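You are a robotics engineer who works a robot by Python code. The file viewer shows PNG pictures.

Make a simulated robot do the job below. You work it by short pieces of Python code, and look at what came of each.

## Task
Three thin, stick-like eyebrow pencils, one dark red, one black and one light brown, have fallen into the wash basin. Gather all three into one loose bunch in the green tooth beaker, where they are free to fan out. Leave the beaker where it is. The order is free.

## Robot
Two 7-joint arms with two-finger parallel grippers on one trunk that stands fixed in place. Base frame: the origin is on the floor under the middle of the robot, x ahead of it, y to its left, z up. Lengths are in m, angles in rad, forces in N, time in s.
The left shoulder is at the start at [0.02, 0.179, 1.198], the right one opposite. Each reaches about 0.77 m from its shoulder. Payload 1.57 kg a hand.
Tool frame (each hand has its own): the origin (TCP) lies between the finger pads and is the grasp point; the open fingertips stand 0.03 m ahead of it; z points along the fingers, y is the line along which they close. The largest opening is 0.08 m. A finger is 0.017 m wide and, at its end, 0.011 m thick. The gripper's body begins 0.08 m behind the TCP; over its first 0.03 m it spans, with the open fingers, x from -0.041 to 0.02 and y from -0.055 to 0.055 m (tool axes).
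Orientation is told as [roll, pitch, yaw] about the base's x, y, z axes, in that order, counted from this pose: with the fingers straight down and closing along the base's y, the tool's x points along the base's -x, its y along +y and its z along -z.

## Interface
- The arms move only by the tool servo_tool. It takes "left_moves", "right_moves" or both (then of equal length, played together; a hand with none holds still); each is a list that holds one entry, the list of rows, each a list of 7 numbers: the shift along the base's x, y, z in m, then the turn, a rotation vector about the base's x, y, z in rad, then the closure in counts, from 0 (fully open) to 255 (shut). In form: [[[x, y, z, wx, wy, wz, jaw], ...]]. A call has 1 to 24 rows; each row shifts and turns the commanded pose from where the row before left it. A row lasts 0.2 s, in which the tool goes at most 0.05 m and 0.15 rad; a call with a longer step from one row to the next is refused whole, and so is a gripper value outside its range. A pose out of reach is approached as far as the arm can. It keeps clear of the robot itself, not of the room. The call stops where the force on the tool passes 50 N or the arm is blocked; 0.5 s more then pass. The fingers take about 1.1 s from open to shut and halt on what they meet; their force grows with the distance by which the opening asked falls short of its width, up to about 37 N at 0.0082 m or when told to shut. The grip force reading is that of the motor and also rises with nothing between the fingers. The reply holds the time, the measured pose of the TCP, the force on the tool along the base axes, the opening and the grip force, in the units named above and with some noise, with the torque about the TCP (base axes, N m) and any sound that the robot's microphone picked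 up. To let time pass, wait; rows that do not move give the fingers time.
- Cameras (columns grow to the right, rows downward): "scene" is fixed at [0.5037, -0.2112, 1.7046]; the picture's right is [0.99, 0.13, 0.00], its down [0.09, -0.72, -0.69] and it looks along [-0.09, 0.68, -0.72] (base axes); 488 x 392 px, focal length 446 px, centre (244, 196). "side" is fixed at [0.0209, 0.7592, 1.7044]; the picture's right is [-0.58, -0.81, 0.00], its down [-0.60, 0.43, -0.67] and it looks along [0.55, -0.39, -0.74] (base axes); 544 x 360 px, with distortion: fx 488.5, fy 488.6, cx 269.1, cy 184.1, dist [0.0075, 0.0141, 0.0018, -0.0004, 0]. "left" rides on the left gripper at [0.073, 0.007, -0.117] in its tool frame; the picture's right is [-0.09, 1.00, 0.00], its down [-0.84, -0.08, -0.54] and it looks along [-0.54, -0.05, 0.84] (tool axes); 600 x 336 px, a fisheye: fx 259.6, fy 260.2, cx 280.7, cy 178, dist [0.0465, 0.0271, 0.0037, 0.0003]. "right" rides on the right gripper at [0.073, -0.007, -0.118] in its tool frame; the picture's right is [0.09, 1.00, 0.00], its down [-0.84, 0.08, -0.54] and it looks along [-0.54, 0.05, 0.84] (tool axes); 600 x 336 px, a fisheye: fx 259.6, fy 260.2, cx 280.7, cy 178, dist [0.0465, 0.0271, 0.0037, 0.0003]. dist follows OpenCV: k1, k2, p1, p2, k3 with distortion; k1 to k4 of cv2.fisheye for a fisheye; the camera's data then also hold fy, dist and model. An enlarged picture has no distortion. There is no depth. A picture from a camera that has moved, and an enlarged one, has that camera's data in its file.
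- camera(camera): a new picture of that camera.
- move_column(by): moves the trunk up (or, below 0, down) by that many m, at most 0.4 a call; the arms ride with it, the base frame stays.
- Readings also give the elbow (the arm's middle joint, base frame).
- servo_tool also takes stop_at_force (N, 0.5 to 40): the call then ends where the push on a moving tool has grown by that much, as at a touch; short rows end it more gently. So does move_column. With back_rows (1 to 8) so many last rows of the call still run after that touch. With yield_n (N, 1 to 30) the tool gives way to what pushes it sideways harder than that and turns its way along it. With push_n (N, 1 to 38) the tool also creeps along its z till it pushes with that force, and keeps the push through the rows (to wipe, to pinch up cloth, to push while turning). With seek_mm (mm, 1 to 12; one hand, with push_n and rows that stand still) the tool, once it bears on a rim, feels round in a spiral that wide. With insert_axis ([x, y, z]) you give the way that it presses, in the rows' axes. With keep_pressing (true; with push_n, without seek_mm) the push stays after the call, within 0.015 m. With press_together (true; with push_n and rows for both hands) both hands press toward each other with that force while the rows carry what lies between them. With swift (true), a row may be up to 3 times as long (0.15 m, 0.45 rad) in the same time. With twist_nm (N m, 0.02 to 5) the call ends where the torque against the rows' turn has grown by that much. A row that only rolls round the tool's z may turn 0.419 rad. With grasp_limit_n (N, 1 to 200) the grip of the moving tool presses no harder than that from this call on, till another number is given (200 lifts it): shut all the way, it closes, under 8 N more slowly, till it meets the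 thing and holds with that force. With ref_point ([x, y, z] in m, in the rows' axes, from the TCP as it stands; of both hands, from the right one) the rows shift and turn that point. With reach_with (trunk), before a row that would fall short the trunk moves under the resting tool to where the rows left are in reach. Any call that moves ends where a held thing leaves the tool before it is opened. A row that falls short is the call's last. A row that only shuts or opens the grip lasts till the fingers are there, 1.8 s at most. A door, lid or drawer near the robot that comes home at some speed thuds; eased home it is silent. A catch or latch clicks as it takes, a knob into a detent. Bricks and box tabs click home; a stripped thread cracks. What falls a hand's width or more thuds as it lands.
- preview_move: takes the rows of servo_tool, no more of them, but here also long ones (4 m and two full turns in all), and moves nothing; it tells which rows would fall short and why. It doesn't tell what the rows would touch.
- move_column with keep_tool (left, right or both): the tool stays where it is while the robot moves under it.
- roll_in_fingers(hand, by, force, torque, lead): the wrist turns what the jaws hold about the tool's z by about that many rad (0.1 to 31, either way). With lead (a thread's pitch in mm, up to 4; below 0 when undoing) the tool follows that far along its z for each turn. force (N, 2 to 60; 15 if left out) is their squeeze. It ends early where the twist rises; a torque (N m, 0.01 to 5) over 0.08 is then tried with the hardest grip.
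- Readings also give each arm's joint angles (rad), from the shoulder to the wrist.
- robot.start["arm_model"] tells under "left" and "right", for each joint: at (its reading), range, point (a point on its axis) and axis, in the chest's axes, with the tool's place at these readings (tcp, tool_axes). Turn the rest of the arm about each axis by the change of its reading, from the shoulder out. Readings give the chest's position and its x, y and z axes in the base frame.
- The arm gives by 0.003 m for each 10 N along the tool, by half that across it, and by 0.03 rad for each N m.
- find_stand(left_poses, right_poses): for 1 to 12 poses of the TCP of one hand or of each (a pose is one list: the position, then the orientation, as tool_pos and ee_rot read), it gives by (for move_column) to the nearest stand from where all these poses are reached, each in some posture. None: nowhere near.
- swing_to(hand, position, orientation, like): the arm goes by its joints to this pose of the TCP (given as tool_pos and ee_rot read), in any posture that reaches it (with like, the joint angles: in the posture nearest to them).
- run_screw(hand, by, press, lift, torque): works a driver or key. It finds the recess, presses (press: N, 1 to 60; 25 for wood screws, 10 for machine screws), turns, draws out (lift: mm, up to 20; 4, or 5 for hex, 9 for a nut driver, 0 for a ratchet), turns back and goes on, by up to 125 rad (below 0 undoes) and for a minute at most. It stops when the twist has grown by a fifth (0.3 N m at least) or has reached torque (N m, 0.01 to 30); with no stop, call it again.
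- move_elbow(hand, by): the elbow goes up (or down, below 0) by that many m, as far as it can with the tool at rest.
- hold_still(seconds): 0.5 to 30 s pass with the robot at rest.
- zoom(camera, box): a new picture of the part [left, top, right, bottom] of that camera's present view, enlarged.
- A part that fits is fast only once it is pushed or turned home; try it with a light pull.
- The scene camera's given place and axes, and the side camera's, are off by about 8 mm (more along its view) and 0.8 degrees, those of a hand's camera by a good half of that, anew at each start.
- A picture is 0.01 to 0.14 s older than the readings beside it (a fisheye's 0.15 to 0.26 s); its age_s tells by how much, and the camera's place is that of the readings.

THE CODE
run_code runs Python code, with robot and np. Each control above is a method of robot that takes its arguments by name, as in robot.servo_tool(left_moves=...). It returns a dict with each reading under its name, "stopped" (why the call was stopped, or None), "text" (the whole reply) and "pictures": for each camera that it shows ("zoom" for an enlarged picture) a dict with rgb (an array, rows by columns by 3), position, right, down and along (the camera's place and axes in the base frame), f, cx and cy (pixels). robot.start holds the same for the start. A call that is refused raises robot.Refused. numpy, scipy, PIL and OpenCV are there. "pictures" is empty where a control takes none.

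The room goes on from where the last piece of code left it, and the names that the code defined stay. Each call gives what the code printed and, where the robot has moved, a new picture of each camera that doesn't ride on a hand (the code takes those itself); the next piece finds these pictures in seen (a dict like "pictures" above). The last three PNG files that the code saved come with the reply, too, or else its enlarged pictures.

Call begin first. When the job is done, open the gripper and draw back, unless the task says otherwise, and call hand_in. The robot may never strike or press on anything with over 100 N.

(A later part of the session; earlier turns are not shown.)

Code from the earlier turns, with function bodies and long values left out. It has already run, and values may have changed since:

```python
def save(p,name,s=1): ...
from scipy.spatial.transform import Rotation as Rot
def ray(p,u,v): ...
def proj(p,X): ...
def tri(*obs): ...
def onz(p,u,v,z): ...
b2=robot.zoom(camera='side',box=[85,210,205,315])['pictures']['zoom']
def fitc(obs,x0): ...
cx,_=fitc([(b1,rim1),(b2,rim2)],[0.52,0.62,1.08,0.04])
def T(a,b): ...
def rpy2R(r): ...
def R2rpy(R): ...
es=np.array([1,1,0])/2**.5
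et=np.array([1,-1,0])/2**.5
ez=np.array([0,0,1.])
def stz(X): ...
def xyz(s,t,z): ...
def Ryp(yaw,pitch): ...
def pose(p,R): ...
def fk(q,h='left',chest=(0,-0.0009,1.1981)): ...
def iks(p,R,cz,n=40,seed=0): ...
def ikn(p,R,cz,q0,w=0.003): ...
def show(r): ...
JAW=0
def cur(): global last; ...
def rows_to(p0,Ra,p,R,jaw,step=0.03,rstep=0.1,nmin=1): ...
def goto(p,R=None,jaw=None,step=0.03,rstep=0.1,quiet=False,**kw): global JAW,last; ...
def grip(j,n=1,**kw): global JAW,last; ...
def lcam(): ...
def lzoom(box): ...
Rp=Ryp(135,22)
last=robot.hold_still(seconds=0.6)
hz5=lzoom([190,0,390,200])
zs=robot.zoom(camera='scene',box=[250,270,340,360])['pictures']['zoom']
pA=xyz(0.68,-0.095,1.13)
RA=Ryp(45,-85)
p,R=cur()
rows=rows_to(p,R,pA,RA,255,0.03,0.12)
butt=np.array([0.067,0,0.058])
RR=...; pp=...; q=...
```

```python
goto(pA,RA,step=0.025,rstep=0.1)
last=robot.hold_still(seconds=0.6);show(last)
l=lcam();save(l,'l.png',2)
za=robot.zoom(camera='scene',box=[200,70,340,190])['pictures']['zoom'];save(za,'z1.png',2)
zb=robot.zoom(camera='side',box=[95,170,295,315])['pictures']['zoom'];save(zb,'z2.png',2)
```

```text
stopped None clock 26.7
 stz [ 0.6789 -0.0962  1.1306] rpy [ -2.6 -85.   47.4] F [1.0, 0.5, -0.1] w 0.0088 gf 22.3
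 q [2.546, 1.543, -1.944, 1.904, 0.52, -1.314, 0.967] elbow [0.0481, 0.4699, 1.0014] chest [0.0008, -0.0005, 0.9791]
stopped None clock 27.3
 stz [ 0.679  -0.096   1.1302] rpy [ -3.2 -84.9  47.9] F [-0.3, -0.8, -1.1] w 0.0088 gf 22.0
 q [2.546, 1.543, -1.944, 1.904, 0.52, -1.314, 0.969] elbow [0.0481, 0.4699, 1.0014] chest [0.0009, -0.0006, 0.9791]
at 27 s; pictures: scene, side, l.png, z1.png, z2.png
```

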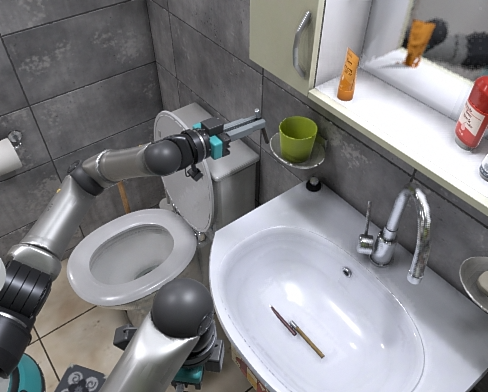

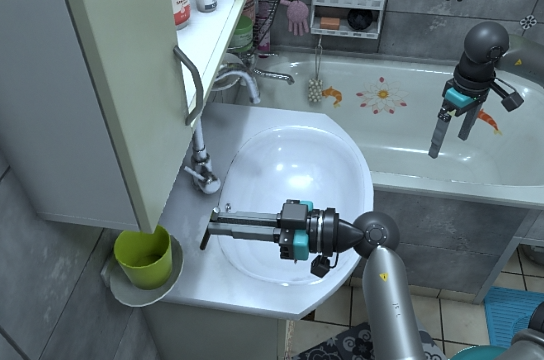

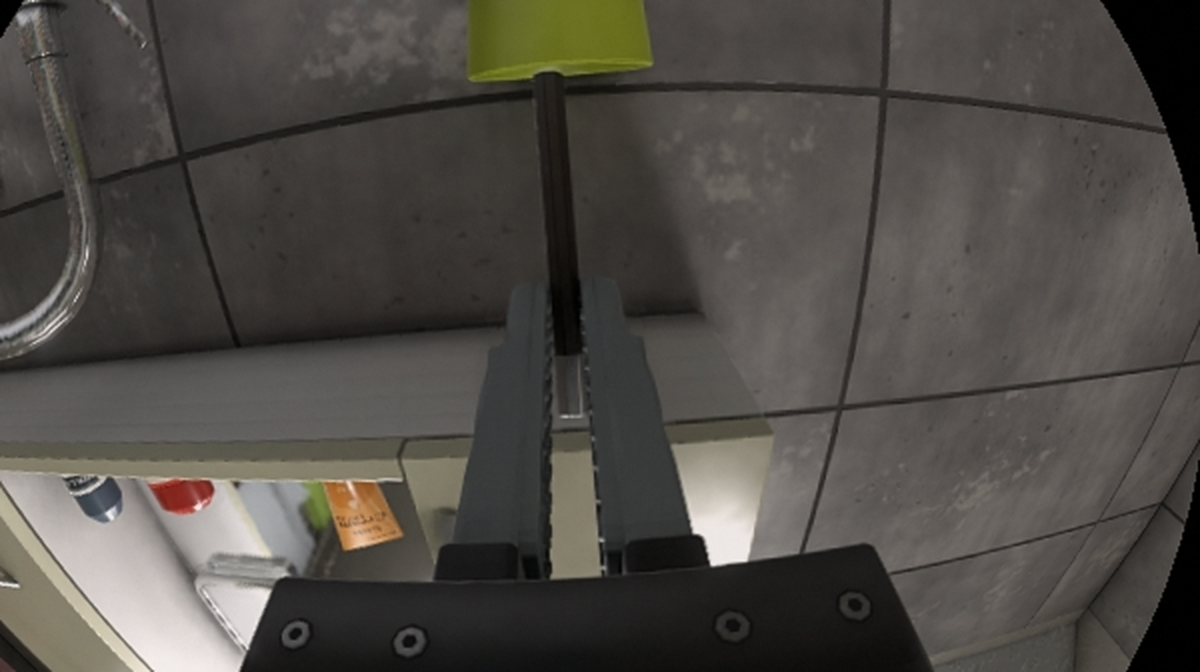

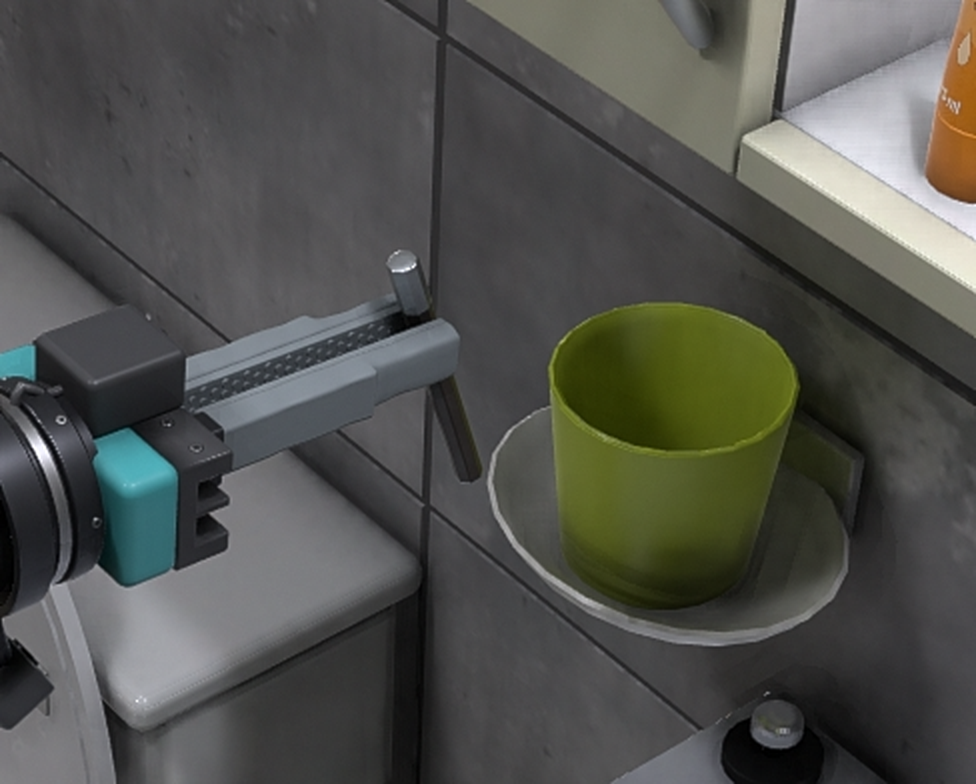

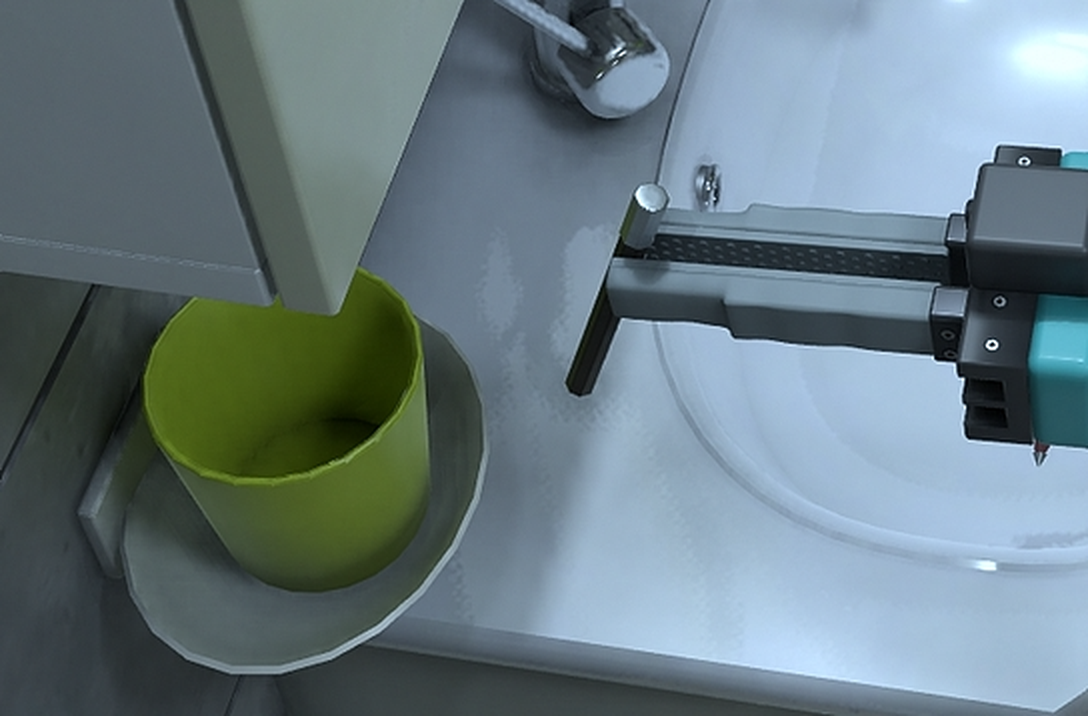

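```python
p,R=cur()
B,e=tri((za,470/2,475/2),(zb,580/2,385/2));Tp,e2=tri((za,402/2,262/2),(zb,651/2,198/2))
print('butt',stz(B),e,'pred',stz(p+R@butt),'tip',stz(Tp),e2,'len',np.linalg.norm(B-Tp))
print('tool',R.T@(B-p),R.T@(Tp-p))
print('beaker',stz(cx[:3]))
# beaker rim from hand cam
for u,v in [(468,80),(653,64)]:
    o_,d=ray(l,u/2,v/2);k=(0.833-o_@es)/(d@es);print('rim edge',stz(o_+k*d))
# inner floor from the side view
for u,v in [(470,375),(500,342),(550,315),(600,305),(655,313)]:
    print([round(float(np.hypot(*(onz(b2,u/2,v/2,z)[:2]-cx[:2]))),4) for z in (0.955,0.96,0.965,0.97,0.975)])
```

```text
butt [ 0.7317 -0.0905  1.0502] [0.0007, 0.0007] pred [ 0.7307 -0.0955  1.0583] tip [ 0.6992 -0.0913  1.1539] [0.0008, 0.0008] len 0.10870893056132483
tool [ 0.075  -0.0049  0.0597] [-0.0254 -0.0048  0.018 ]
beaker [ 0.833  -0.0948  1.0422]
rim edge [ 0.833  -0.0532  1.053 ]
rim edge [ 0.833  -0.1466  1.0531]
[0.0389, 0.0361, 0.0334, 0.0309, 0.0287]
[0.0399, 0.0365, 0.0332, 0.0299, 0.0267]
[0.04, 0.0363, 0.0327, 0.029, 0.0253]
[0.0397, 0.0362, 0.0327, 0.0293, 0.026]
[0.0385, 0.0358, 0.0332, 0.0308, 0.0286]
at 27 s; pictures: none, as the robot has not moved
```

```python
def goref(ref,P,R,step=0.012,rstep=0.06,**kw):
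    global last
    p0,Ra=cur();P0=p0+Ra@ref
    rv=Rot.from_matrix(R@Ra.T).as_rotvec()
    n=max(1,int(np.ceil(np.linalg.norm(P-P0)/step)),int(np.ceil(np.linalg.norm(rv)/rstep)))
    rows=[];pp=p0
    for i in range(1,n+1):
        Ri=Rot.from_rotvec(rv*i/n).as_matrix()@Ra;pi=P0+(P-P0)*i/n-Ri@ref
        rows.append([float(a) for a in list(pi-pp)+list(rv/n)]+[JAW]);pp=pi
    assert n<=24
    last=robot.servo_tool(left_moves=[rows],**kw);show(last)
    p,R_=cur();print(' ref',stz(p+R_@ref))
def look():
    global za,zb
    za=robot.zoom(camera='scene',box=[230,70,350,180])['pictures']['zoom'];save(za,'z1.png',2)
    zb=robot.zoom(camera='side',box=[95,195,235,310])['pictures']['zoom'];save(zb,'z2.png',2)
goref(butt,xyz(0.74,-0.10,1.070),RA)
goref(butt,xyz(0.826,-0.10,1.068),RA)
look()
```

```text
stopped None clock 28.2
 stz [ 0.6877 -0.1003  1.1423] rpy [  1.8 -85.3  43.4] F [0.5, 0.1, -0.4] w 0.0088 gf 22.3
 q [2.553, 1.496, -1.929, 1.824, 0.541, -1.297, 0.932] elbow [0.0563, 0.4655, 1.007] chest [-0.0011, 0.0009, 0.9727]
 ref [ 0.7399 -0.1007  1.0707]
stopped None clock 30.3
 stz [ 0.7763 -0.0983  1.1409] rpy [ -2.9 -84.7  47.9] F [0.4, 0.1, 0.0] w 0.0088 gf 22.5
 q [2.412, 1.333, -1.948, 1.401, 0.588, -0.988, 0.927] elbow [0.0902, 0.4558, 1.0364] chest [-0.0012, 0.0009, 0.9727]
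 ref [ 0.8279 -0.0979  1.0689]
at 30 s; pictures: scene, side, z1.png, z2.png
```

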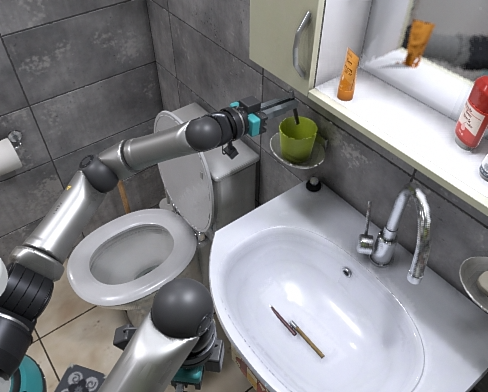

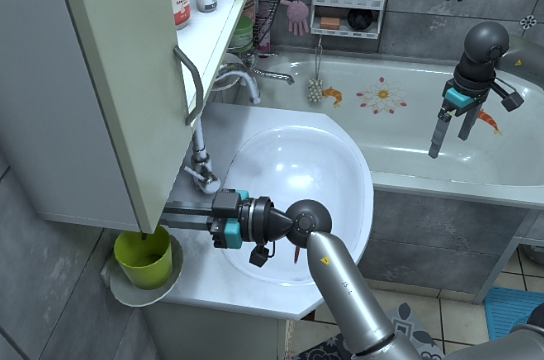

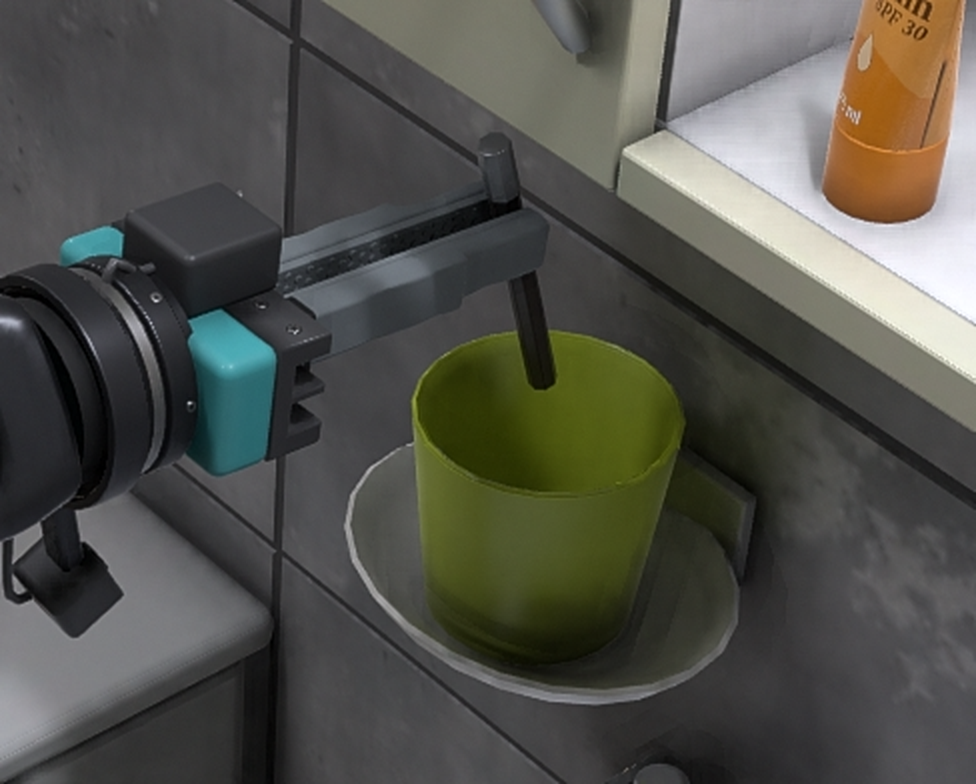

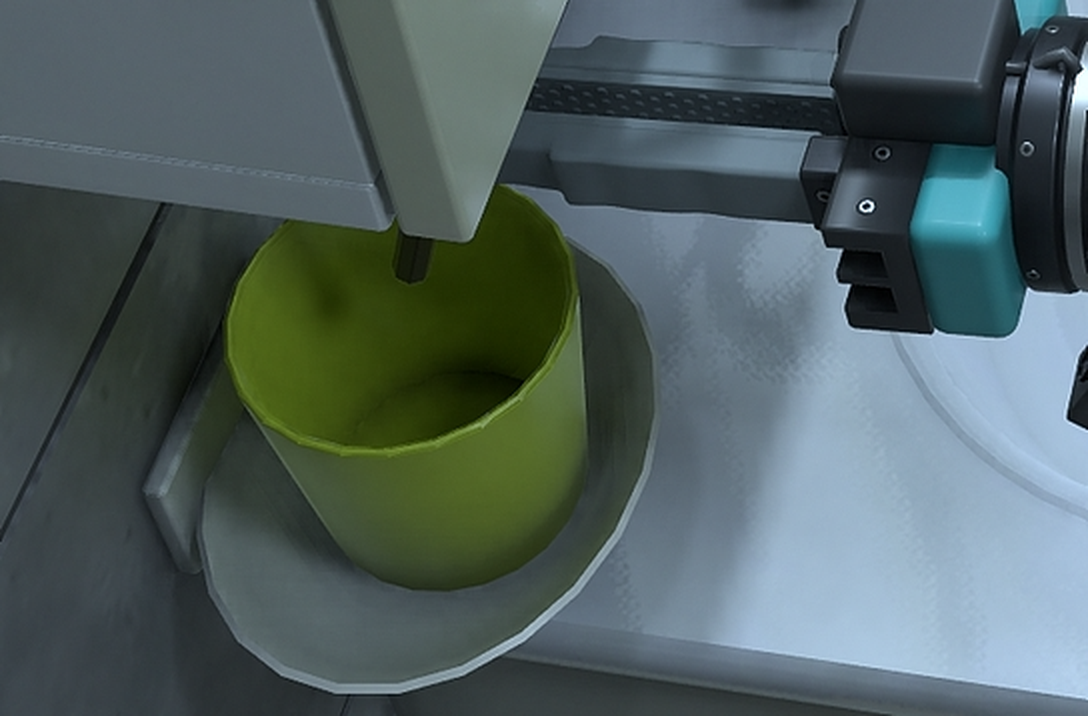

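```python
goref(butt,xyz(0.828,-0.10,1.02),Ryp(45,-79),step=0.008)
goref(butt,xyz(0.817,-0.10,0.988),Ryp(45,-60),step=0.005,rstep=0.04,stop_at_force=4)
look()
```

```text
stopped None clock 32.1
 stz [ 0.784  -0.1004  1.0962] rpy [  1.5 -79.1  43.5] F [-0.3, 0.0, 0.0] w 0.0088 gf 22.0
 q [2.349, 1.354, -1.948, 1.393, 0.646, -0.995, 0.913] elbow [0.0912, 0.4558, 1.0275] chest [-0.0011, 0.001, 0.9727]
 ref [ 0.8283 -0.1008  1.0194]
stopped None clock 34.3
 stz [ 0.8012 -0.1     1.0746] rpy [  0.2 -59.7  44.6] F [-0.5, 1.1, -0.6] w 0.0088 gf 21.6
 q [2.344, 1.138, -1.976, 0.986, 1.094, -1.103, 0.597] elbow [0.1307, 0.4325, 1.0658] chest [0.0002, -0.0013, 0.9741]
 ref [ 0.8174 -0.1001  0.9875]
at 34 s; pictures: scene, side, z1.png, z2.png
```

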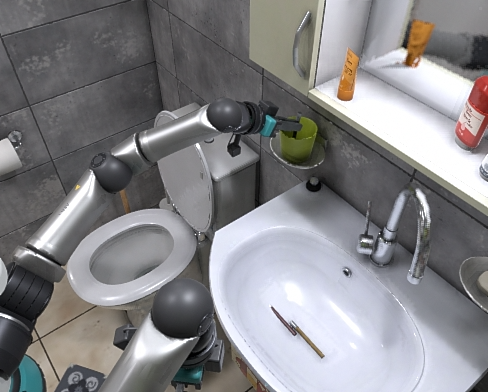

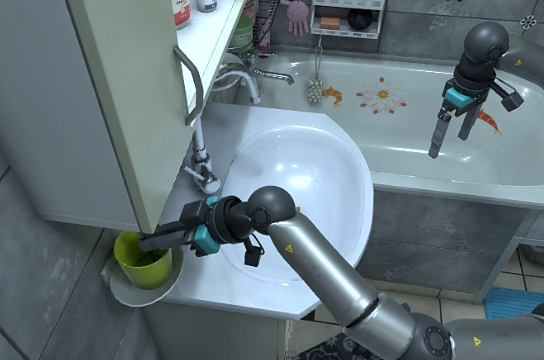

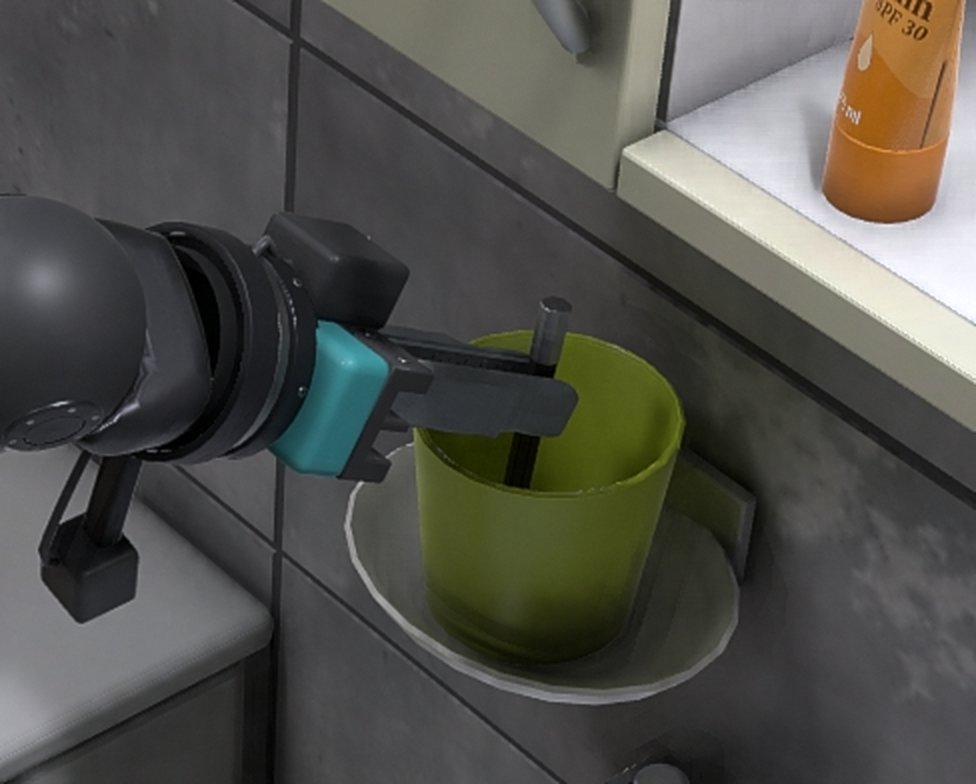

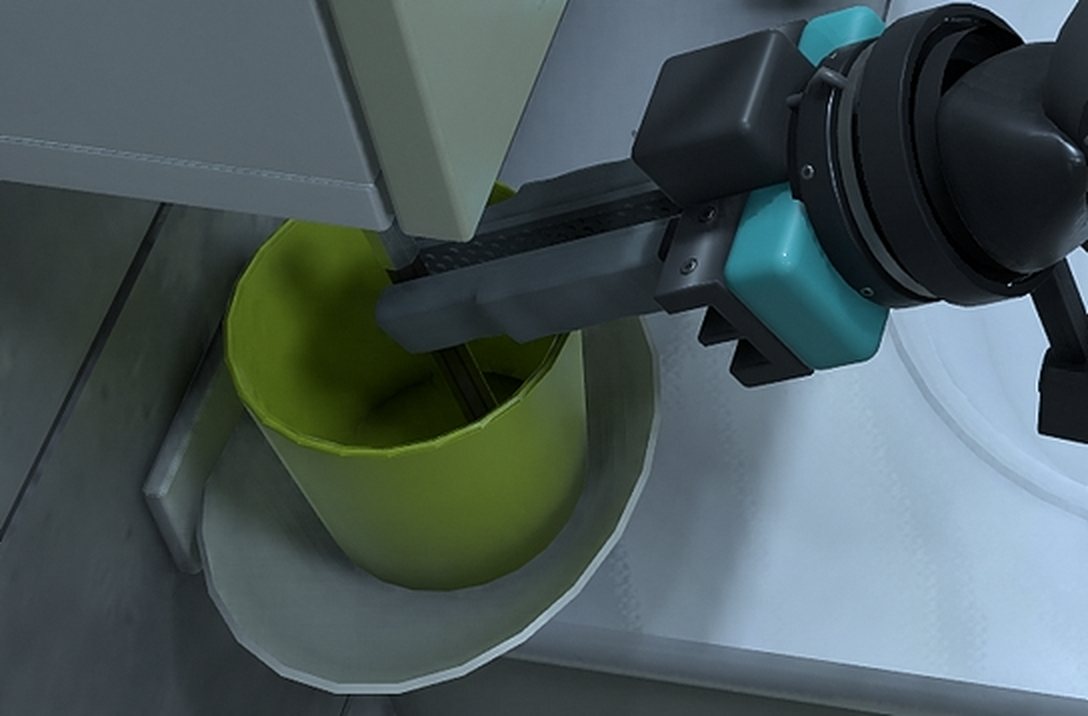

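```python
goref(butt,xyz(0.817,-0.10,0.976),Ryp(45,-60),step=0.002,stop_at_force=2.5)
grip(196,n=4)
last=robot.hold_still(seconds=1.0);show(last)
look()
```

```text
stopped None clock 36.0
 stz [ 0.7995 -0.0996  1.0629] rpy [ -0.3 -60.3  45.5] F [-0.2, 0.1, -0.7] w 0.0088 gf 22.5
 q [2.334, 1.171, -1.981, 1.047, 1.058, -1.098, 0.651] elbow [0.1258, 0.4383, 1.0625] chest [0.0001, -0.0012, 0.9741]
 ref [ 0.8167 -0.0994  0.976 ]
stopped None clock 37.2
 stz [ 0.7994 -0.0996  1.0629] rpy [ -0.3 -60.2  45.4] F [0.6, 0.9, 0.9] w 0.0187 gf 0.0
 q [2.334, 1.171, -1.979, 1.047, 1.059, -1.098, 0.649] elbow [0.1258, 0.4383, 1.0625] chest [0.0001, -0.0012, 0.9741]
stopped None clock 38.2
 stz [ 0.7995 -0.0996  1.063 ] rpy [ -0.3 -60.3  45.4] F [-0.2, -0.2, -0.6] w 0.0187 gf 0.1
 q [2.334, 1.171, -1.979, 1.047, 1.059, -1.098, 0.649] elbow [0.1258, 0.4383, 1.0625] chest [0.0001, -0.0012, 0.9741]
at 38 s; pictures: scene, side, z1.png, z2.png
```

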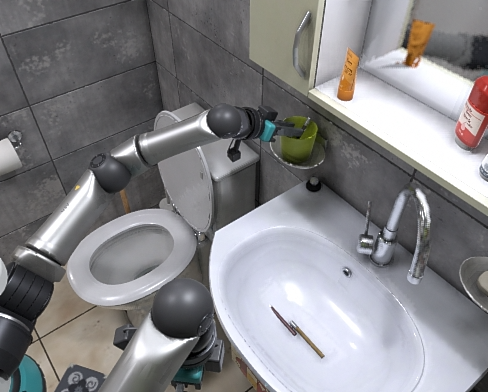

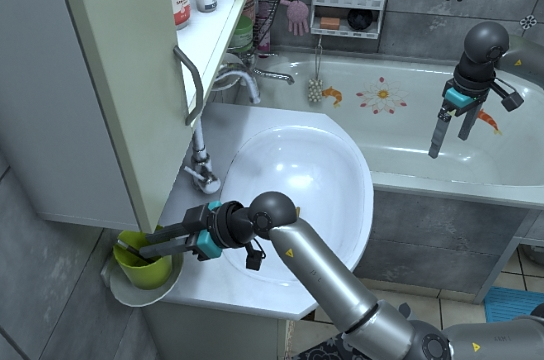

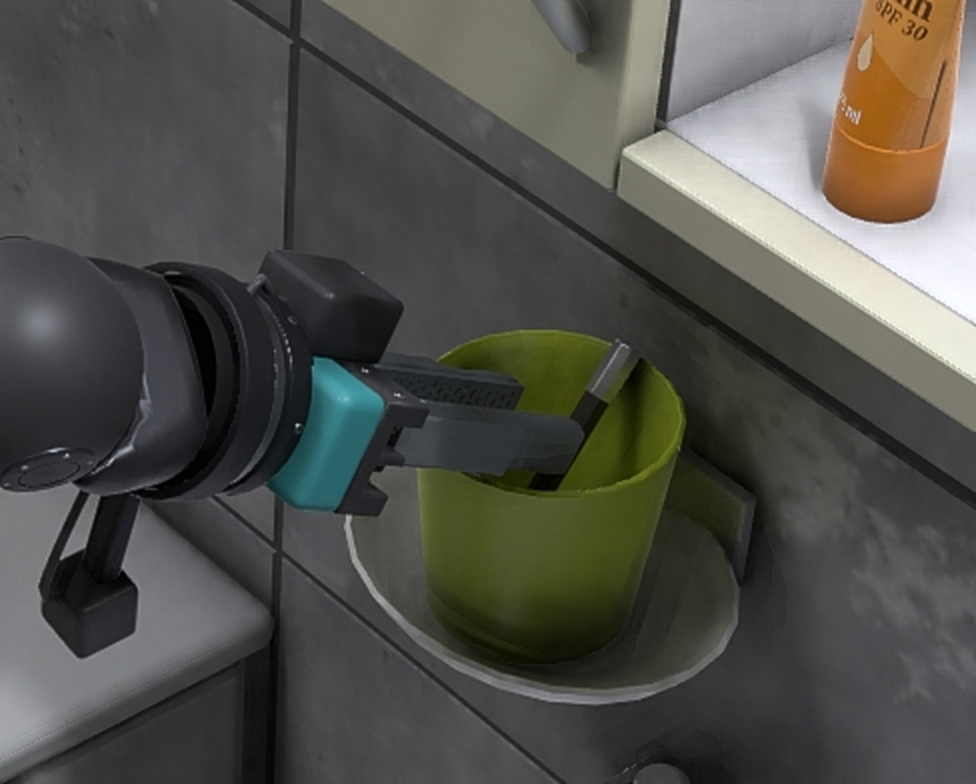

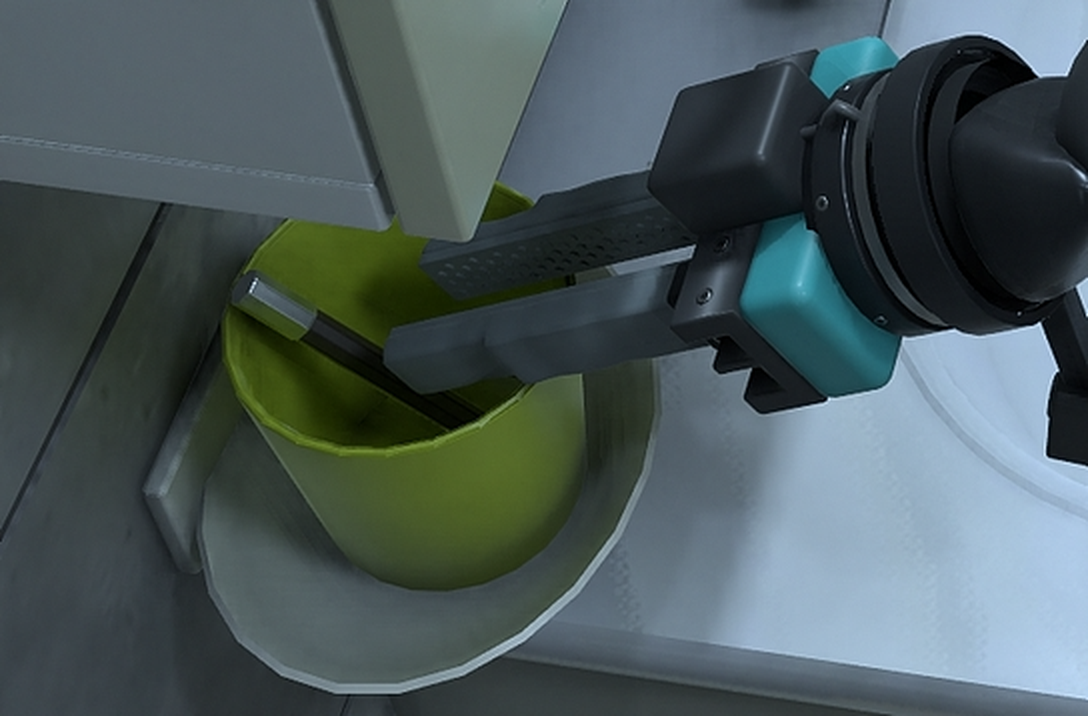

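```python
def retreat():
    goto(xyz(0.755,-0.10,1.098),Ryp(45,-64),step=0.01,quiet=True)
    goto(xyz(0.68,-0.095,1.125),Ryp(45,-75),step=0.02)
retreat()
look()
goto(xyz(0.61,0.10,0.97),Rp,step=0.025,rstep=0.1)
goto(xyz(0.592,0.123,0.84),Rp,step=0.025,jaw=190)
goto(xyz(0.592,0.123,0.795),Rp,step=0.012)
last=robot.hold_still(seconds=0.6);show(last)
hz4=lzoom([200,30,370,200]);save(hz4,'l.png',1.5)
```

```text
stopped None clock 41.0
 stz [ 0.681  -0.0964  1.1245] rpy [ -1.3 -75.2  46.4] F [0.2, 0.8, -0.3] w 0.0187 gf 0.1
 q [2.534, 1.461, -1.874, 1.794, 0.707, -1.421, 0.885] elbow [0.0619, 0.4683, 1.0186] chest [0.0001, -0.0011, 0.9741]
stopped None clock 45.9
 stz [0.6089 0.1005 0.972 ] rpy [ -0.1  22.2 135. ] F [0.4, -0.7, -0.2] w 0.0187 gf 0.1
 q [2.018, 0.929, -1.621, 0.96, 1.876, -1.682, 2.459] elbow [0.1991, 0.3967, 1.0616] chest [-0.0011, -0.0003, 0.9743]
stopped None clock 47.5
 stz [0.5921 0.1225 0.8373] rpy [ -0.1  22.  134.7] F [0.9, -0.4, -0.4] w 0.0207 gf 0.1
 q [1.789, 1.061, -1.695, 1.286, 1.862, -1.34, 2.56] elbow [0.1838, 0.421, 1.0056] chest [0.0011, 0.0001, 0.9727]
stopped None clock 48.7
 stz [0.5926 0.1237 0.7955] rpy [  0.1  22.1 135.1] F [0.7, 1.3, -0.6] w 0.0207 gf 0.0
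 q [1.696, 1.077, -1.702, 1.318, 1.843, -1.239, 2.56] elbow [0.1828, 0.4228, 0.9933] chest [0.0011, 0.0001, 0.9727]
stopped None clock 49.3
 stz [0.5926 0.1235 0.7958] rpy [  0.2  21.9 135.2] F [0.8, -0.3, 0.3] w 0.0207 gf 0.1
 q [1.698, 1.077, -1.702, 1.318, 1.841, -1.241, 2.56] elbow [0.1828, 0.4228, 0.9933] chest [0.0011, 0.0001, 0.9727]
at 49 s; pictures: scene, side, z1.png, z2.png, l.png
```

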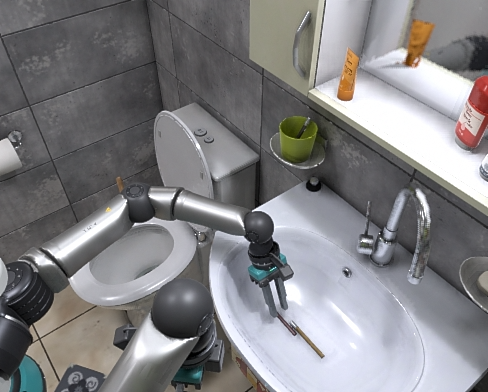

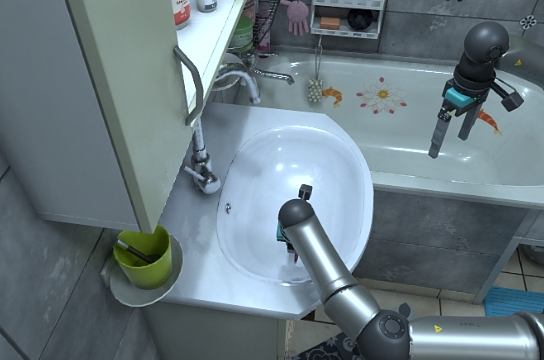

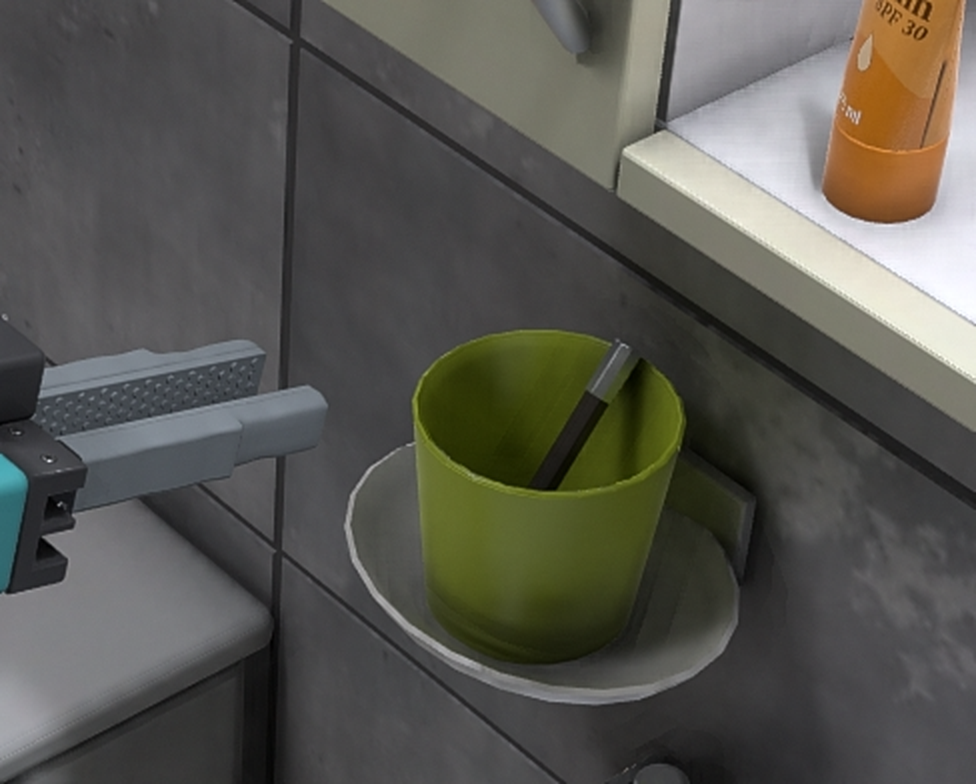

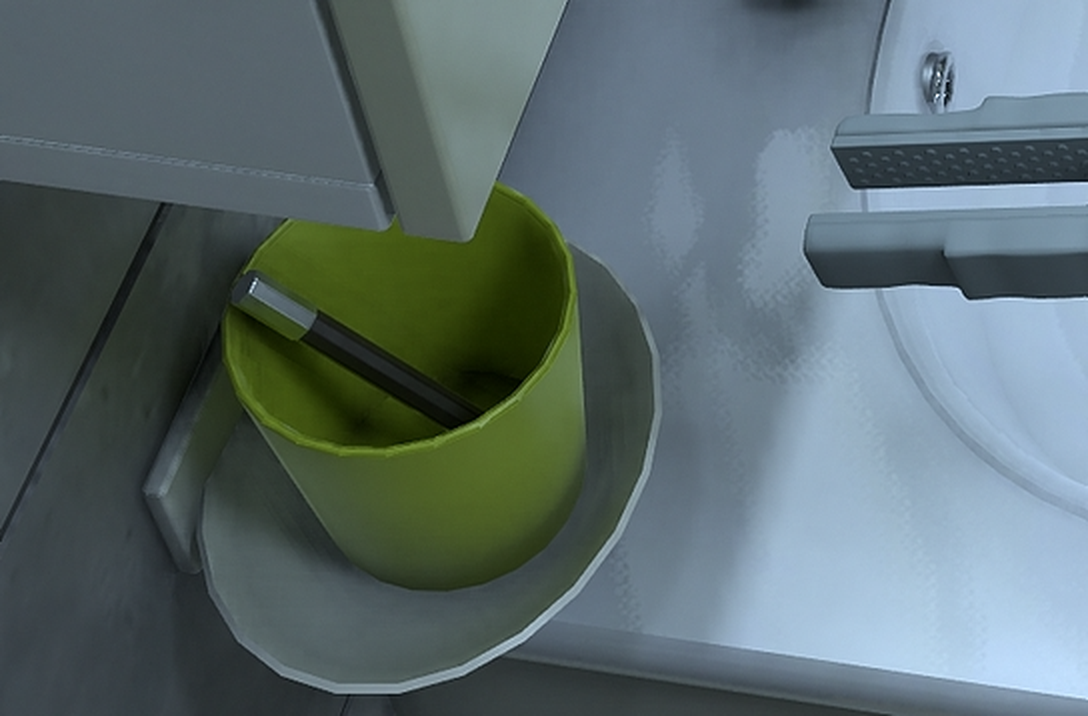

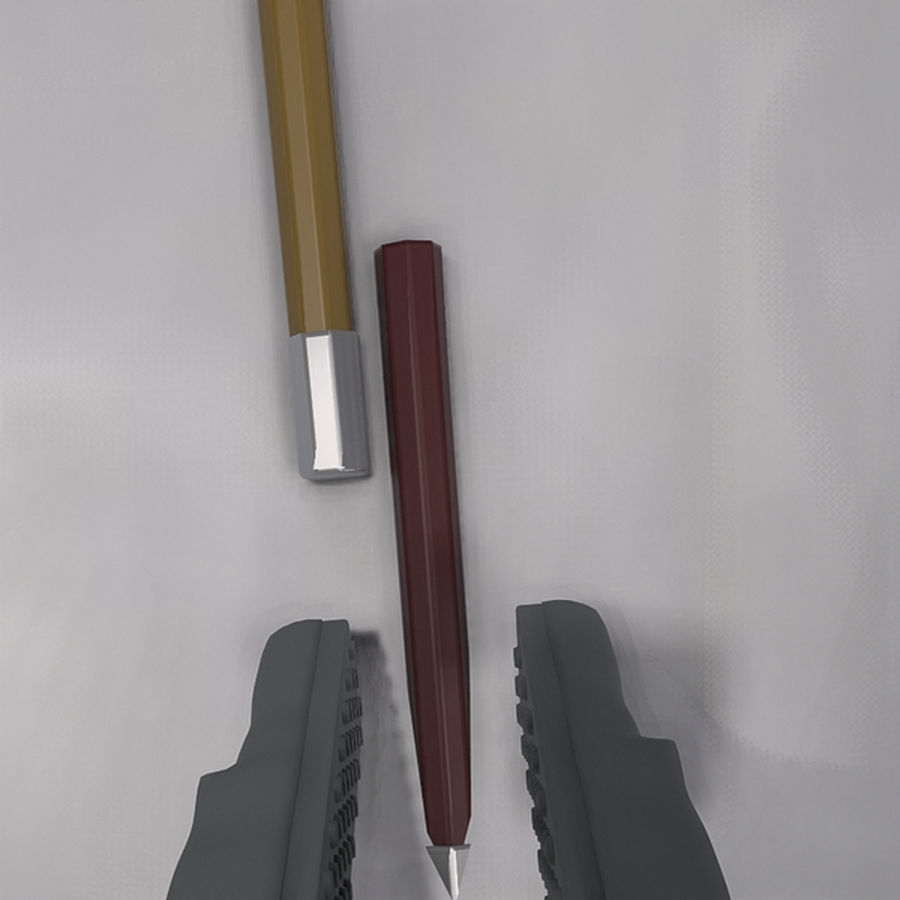

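```python
goto(xyz(0.592,0.128,0.780),Rp,step=0.008)
last=robot.servo_tool(left_moves=[[[0,0,-0.0015,0,0,0,JAW]]*12],stop_at_force=3);show(last)
pg,Rg=cur()
hz5=lzoom([200,30,370,200]);save(hz5,'z1.png',1.5)
if last['stopped'] and pg[2]<0.776:
    grip(255,grasp_limit_n=15)
    last=robot.hold_still(seconds=0.5);show(last)
    p,R=cur();goto(p+[0,0,0.03],Rp,step=0.006)
    last=robot.hold_still(seconds=0.6);show(last)
    hz6=lzoom([200,30,370,200]);save(hz6,'z2.png',1.5)
    zs=robot.zoom(camera='scene',box=[250,270,340,360])['pictures']['zoom'];save(zs,'l.png',2)
```

```text
stopped None clock 50.3
 stz [0.5928 0.1286 0.7791] rpy [  0.2  21.9 135.2] F [0.8, 0.1, 0.0] w 0.0207 gf 0.0
 q [1.662, 1.061, -1.705, 1.306, 1.838, -1.204, 2.557] elbow [0.1859, 0.4178, 0.9857] chest [0.0011, 0.0001, 0.9727]
stopped stopped in row 4 (left hand): the force on the tool changed by as much as was asked; the commanded pose now lies on the row's line, as far along as the tool got clock 51.7
 stz [0.5926 0.1281 0.7793] rpy [  0.2  21.9 135.2] F [0.1, 0.7, 1.4] w 0.0206 gf 0.1
 q [1.656, 1.061, -1.716, 1.306, 1.841, -1.189, 2.553] elbow [0.1871, 0.4207, 0.9891] chest [0.0001, -0.0001, 0.9774]
at 52 s; pictures: scene, side, z1.png
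```

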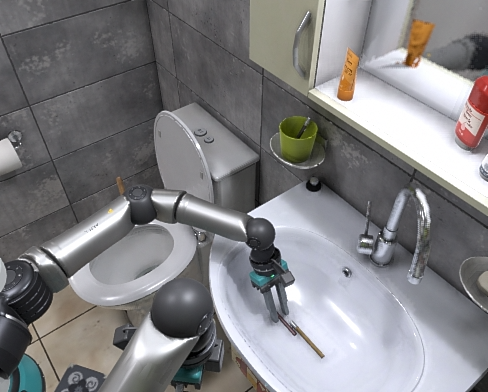

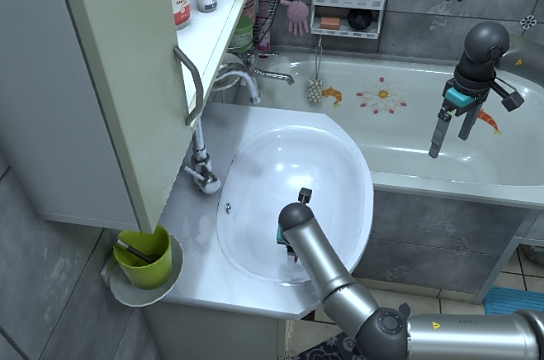

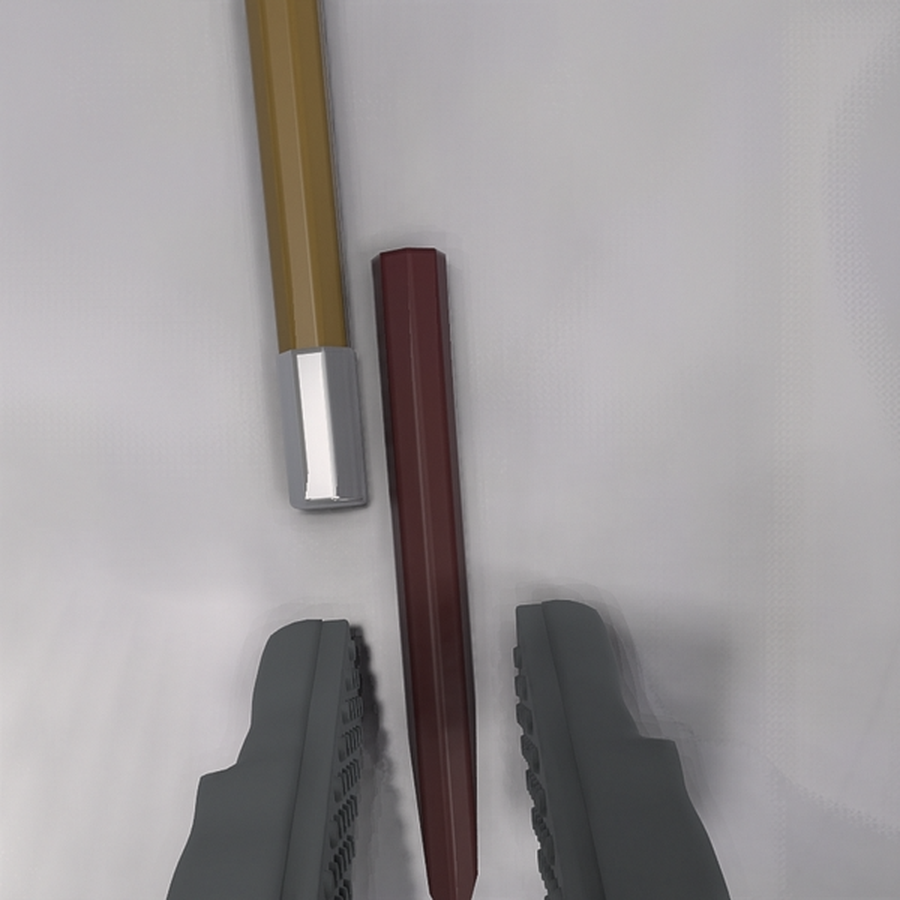

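```python
last=robot.hold_still(seconds=0.6);show(last)
for i in range(8):
    last=robot.servo_tool(left_moves=[[[0,0,-0.0007,0,0,0,JAW]]*2+[[0,0,0,0,0,0,JAW]]*3],stop_at_force=4)
    print(stz(np.array(last['left_tool_pos'])),last['left_contact_force'],last['left_wrist_torque'],last['chest position'][2],last['stopped'])
    if last['stopped'] or last['left_contact_force'][2]>1.5: break
hz5=lzoom([200,30,370,200]);save(hz5,'z1.png',1.5)
zs=robot.zoom(camera='scene',box=[250,280,320,350])['pictures']['zoom'];save(zs,'l.png',2)
```

```text
stopped None clock 52.3
 stz [0.5926 0.1281 0.7793] rpy [  0.   22.  135.2] F [0.0, 0.1, 0.1] w 0.0206 gf 0.1
 q [1.656, 1.061, -1.716, 1.306, 1.841, -1.189, 2.553] elbow [0.1871, 0.4207, 0.9891] chest [0.0001, -0.0001, 0.9775]
[0.5926 0.1281 0.7792] [0.0, 0.2, 2.8] [-0.03, 0.03, 0.0] 0.9775 None
at 53 s; pictures: scene, side, z1.png, l.png
```

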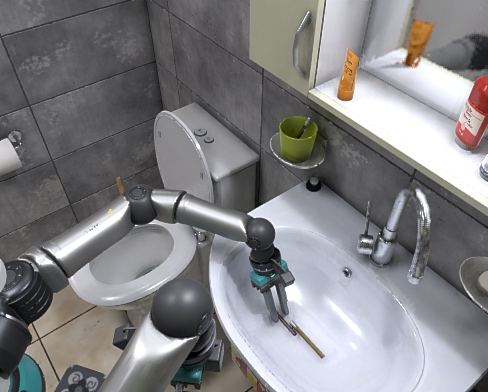

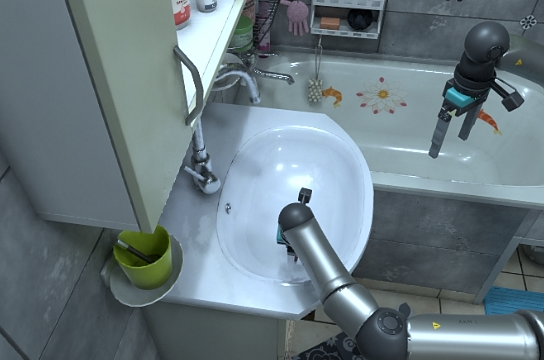

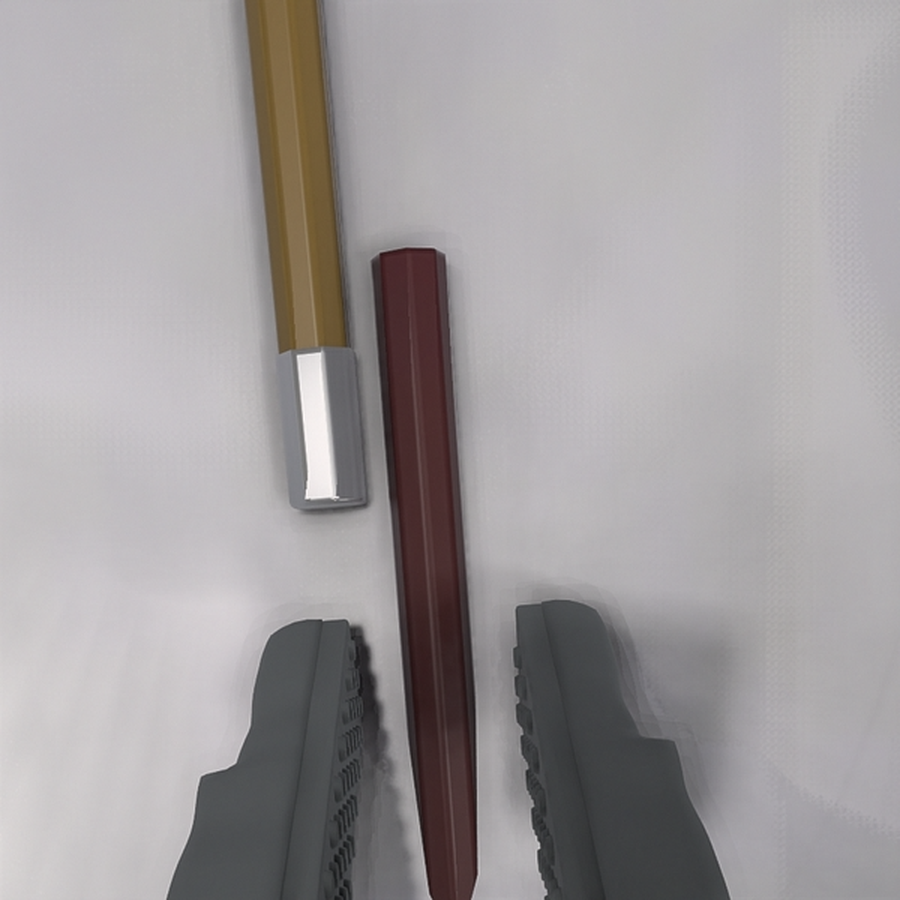

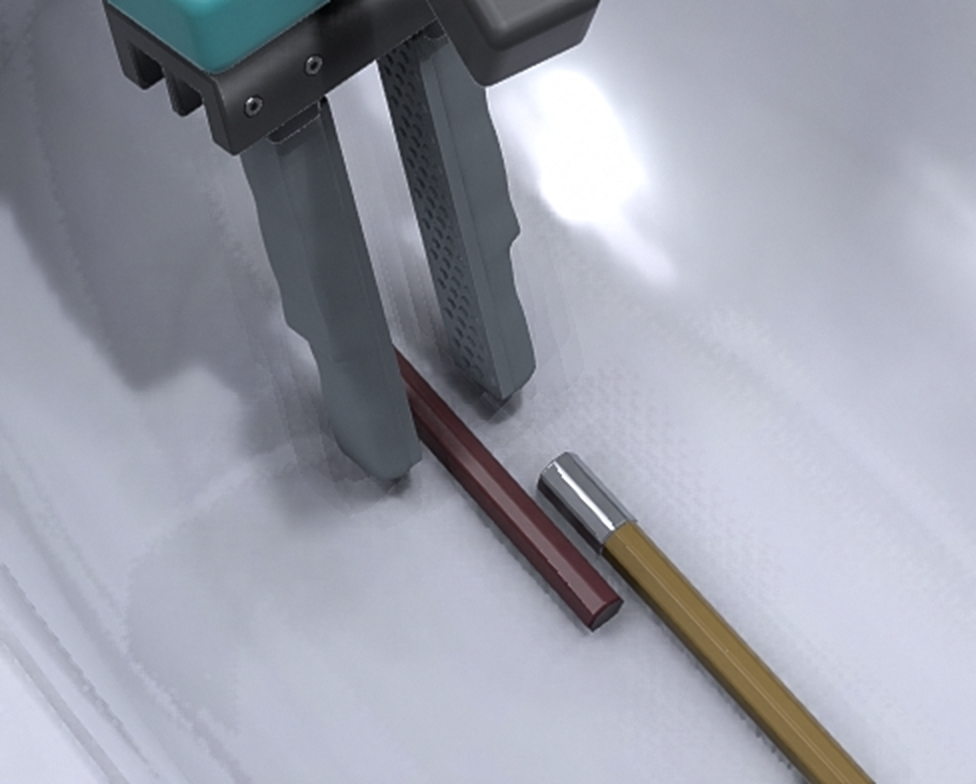

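```python
Fs=[];Ts=[]
for i in range(6):
    last=robot.hold_still(seconds=0.5);Fs.append(last['left_contact_force']);Ts.append(last['left_wrist_torque'])
F1=np.mean(Fs,0);T1=np.mean(Ts,0);print(stz(F1),stz(T1),np.std(Ts,0))
p,R=cur()
# scene-camera calibration on the finger: project finger corners
for yy in (-0.0103,0.0103,0.0213):
    for xx in (-0.0085,0.0085): print(yy,xx,proj(zs,p+R@np.array([xx,yy,0.03]))*2)
last=robot.servo_tool(left_moves=[[[0,0,0.002,0,0,0,JAW]]*3]);show(last)
Fs=[];Ts=[]
for i in range(6):
    last=robot.hold_still(seconds=0.5);Fs.append(last['left_contact_force']);Ts.append(last['left_wrist_torque'])
F0=np.mean(Fs,0);T0=np.mean(Ts,0);print(stz(F0),stz(T0))
print('dF',F1-F0,'dT',T1-T0,'r',stz(np.cross(F1-F0,T1-T0)/np.sum((F1-F0)**2)))
# pencil heights: hand cam + side (start) and hand cam + scene
print(stz(tri((hz5,409/1.5,252/1.5),(zs,607/2,614/2))[0]), stz(tri((hz5,328/1.5,505/1.5),(zs,556/2,468/2))[0]))
```

```text
[0.4243 0.165  2.7833] [-0.0153 -0.0412  0.0033] [0.0129 0.0254 0.016 ]
-0.0103 -0.0085 [435.4302 329.2936]
-0.0103 0.0085 [486.5408 367.0765]
0.0103 -0.0085 [361.7439 383.0328]
0.0103 0.0085 [412.349  421.8144]
0.0213 -0.0085 [321.8943 412.095 ]
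0.0213 0.0085 [372.2195 451.4215]
stopped None clock 57.3
 stz [0.5921 0.1276 0.7822] rpy [  0.1  22.  135.2] F [0.2, -1.0, 0.6] w 0.0207 gf 0.0
 q [1.663, 1.065, -1.712, 1.309, 1.84, -1.197, 2.557] elbow [0.1845, 0.4206, 0.9863] chest [0.0001, -0.0001, 0.9775]
[-0.0471 -0.2121 -0.2333] [-0.0082 -0.0059  0.0067]
dF [0.6    0.0667 3.0167] dT [-0.03    0.02   -0.0033] r [-0.0111  0.0021  0.0015]
[0.5925 0.1967 0.7344] [0.6079 0.1637 0.7295]
at 60 s; pictures: scene, side
```

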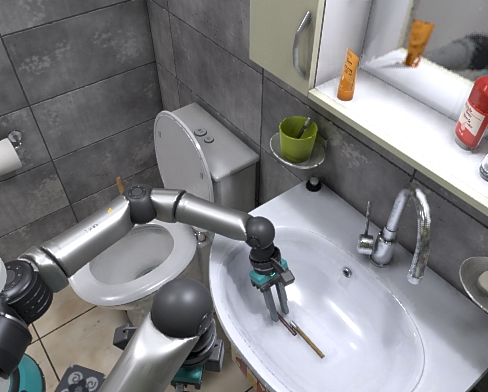

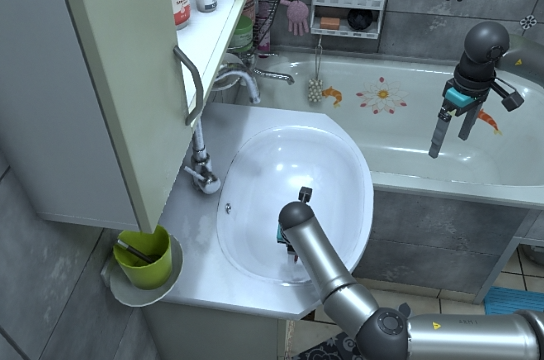

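```python
zc=dict(zs);zc['cx']=zs['cx']+6.5;zc['cy']=zs['cy']+18
def ons(p,u,v,s):
    o,d=ray(p,u,v);return o+d*(s-o@es)/(d@es)
for u,v,s in [(607,614,0.591),(520,517,0.5915),(470,462,0.592),(430,415,0.592),(556,468,0.605),(621,535,0.605)]:
    print(stz(ons(zc,u/2,v/2,s)))
# widths in the hand camera: distance from apparent size
for nm,h,(a,b),D in [('red now',hz5,((400,620),(473,615)),None),('red hover',hz4,((403,620),(468,615)),None)]:
    d1=ray(h,a[0]/1.5,a[1]/1.5)[1];d2=ray(h,b[0]/1.5,b[1]/1.5)[1];print(nm,np.arccos(d1@d2),h['position'][2],d1[2])
print(robot.find_stand(left_poses=[pose(xyz(0.592,0.128,0.77),Rot.from_rotvec(et*np.radians(-12)).as_matrix()@Rp)])['text'],(Rot.from_rotvec(et*np.radians(-12)).as_matrix()@Rp).T@np.array([es,et,ez]).T)
print(robot.find_stand(left_poses=[pose(xyz(0.592,0.128,0.77),Rot.from_rotvec(et*np.radians(12)).as_matrix()@Rp)])['text'])
```

```text
[0.591  0.1947 0.7494]
[0.5915 0.1673 0.7485]
[0.592  0.151  0.7471]
[0.592  0.138  0.7482]
[0.605  0.1634 0.7481]
[0.605  0.1835 0.7495]
red now 0.05990697116368837 0.9148 -0.997245316677819
red hover 0.053373155074328396 0.932 -0.9973698310748718
by: 0.0 [[ 0.0779  0.9272  0.3664]
 [-0.9781 -0.      0.2079]
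 [-0.1928  0.3746 -0.9069]]
by: 0.0
at 60 s; pictures: scene, side
```

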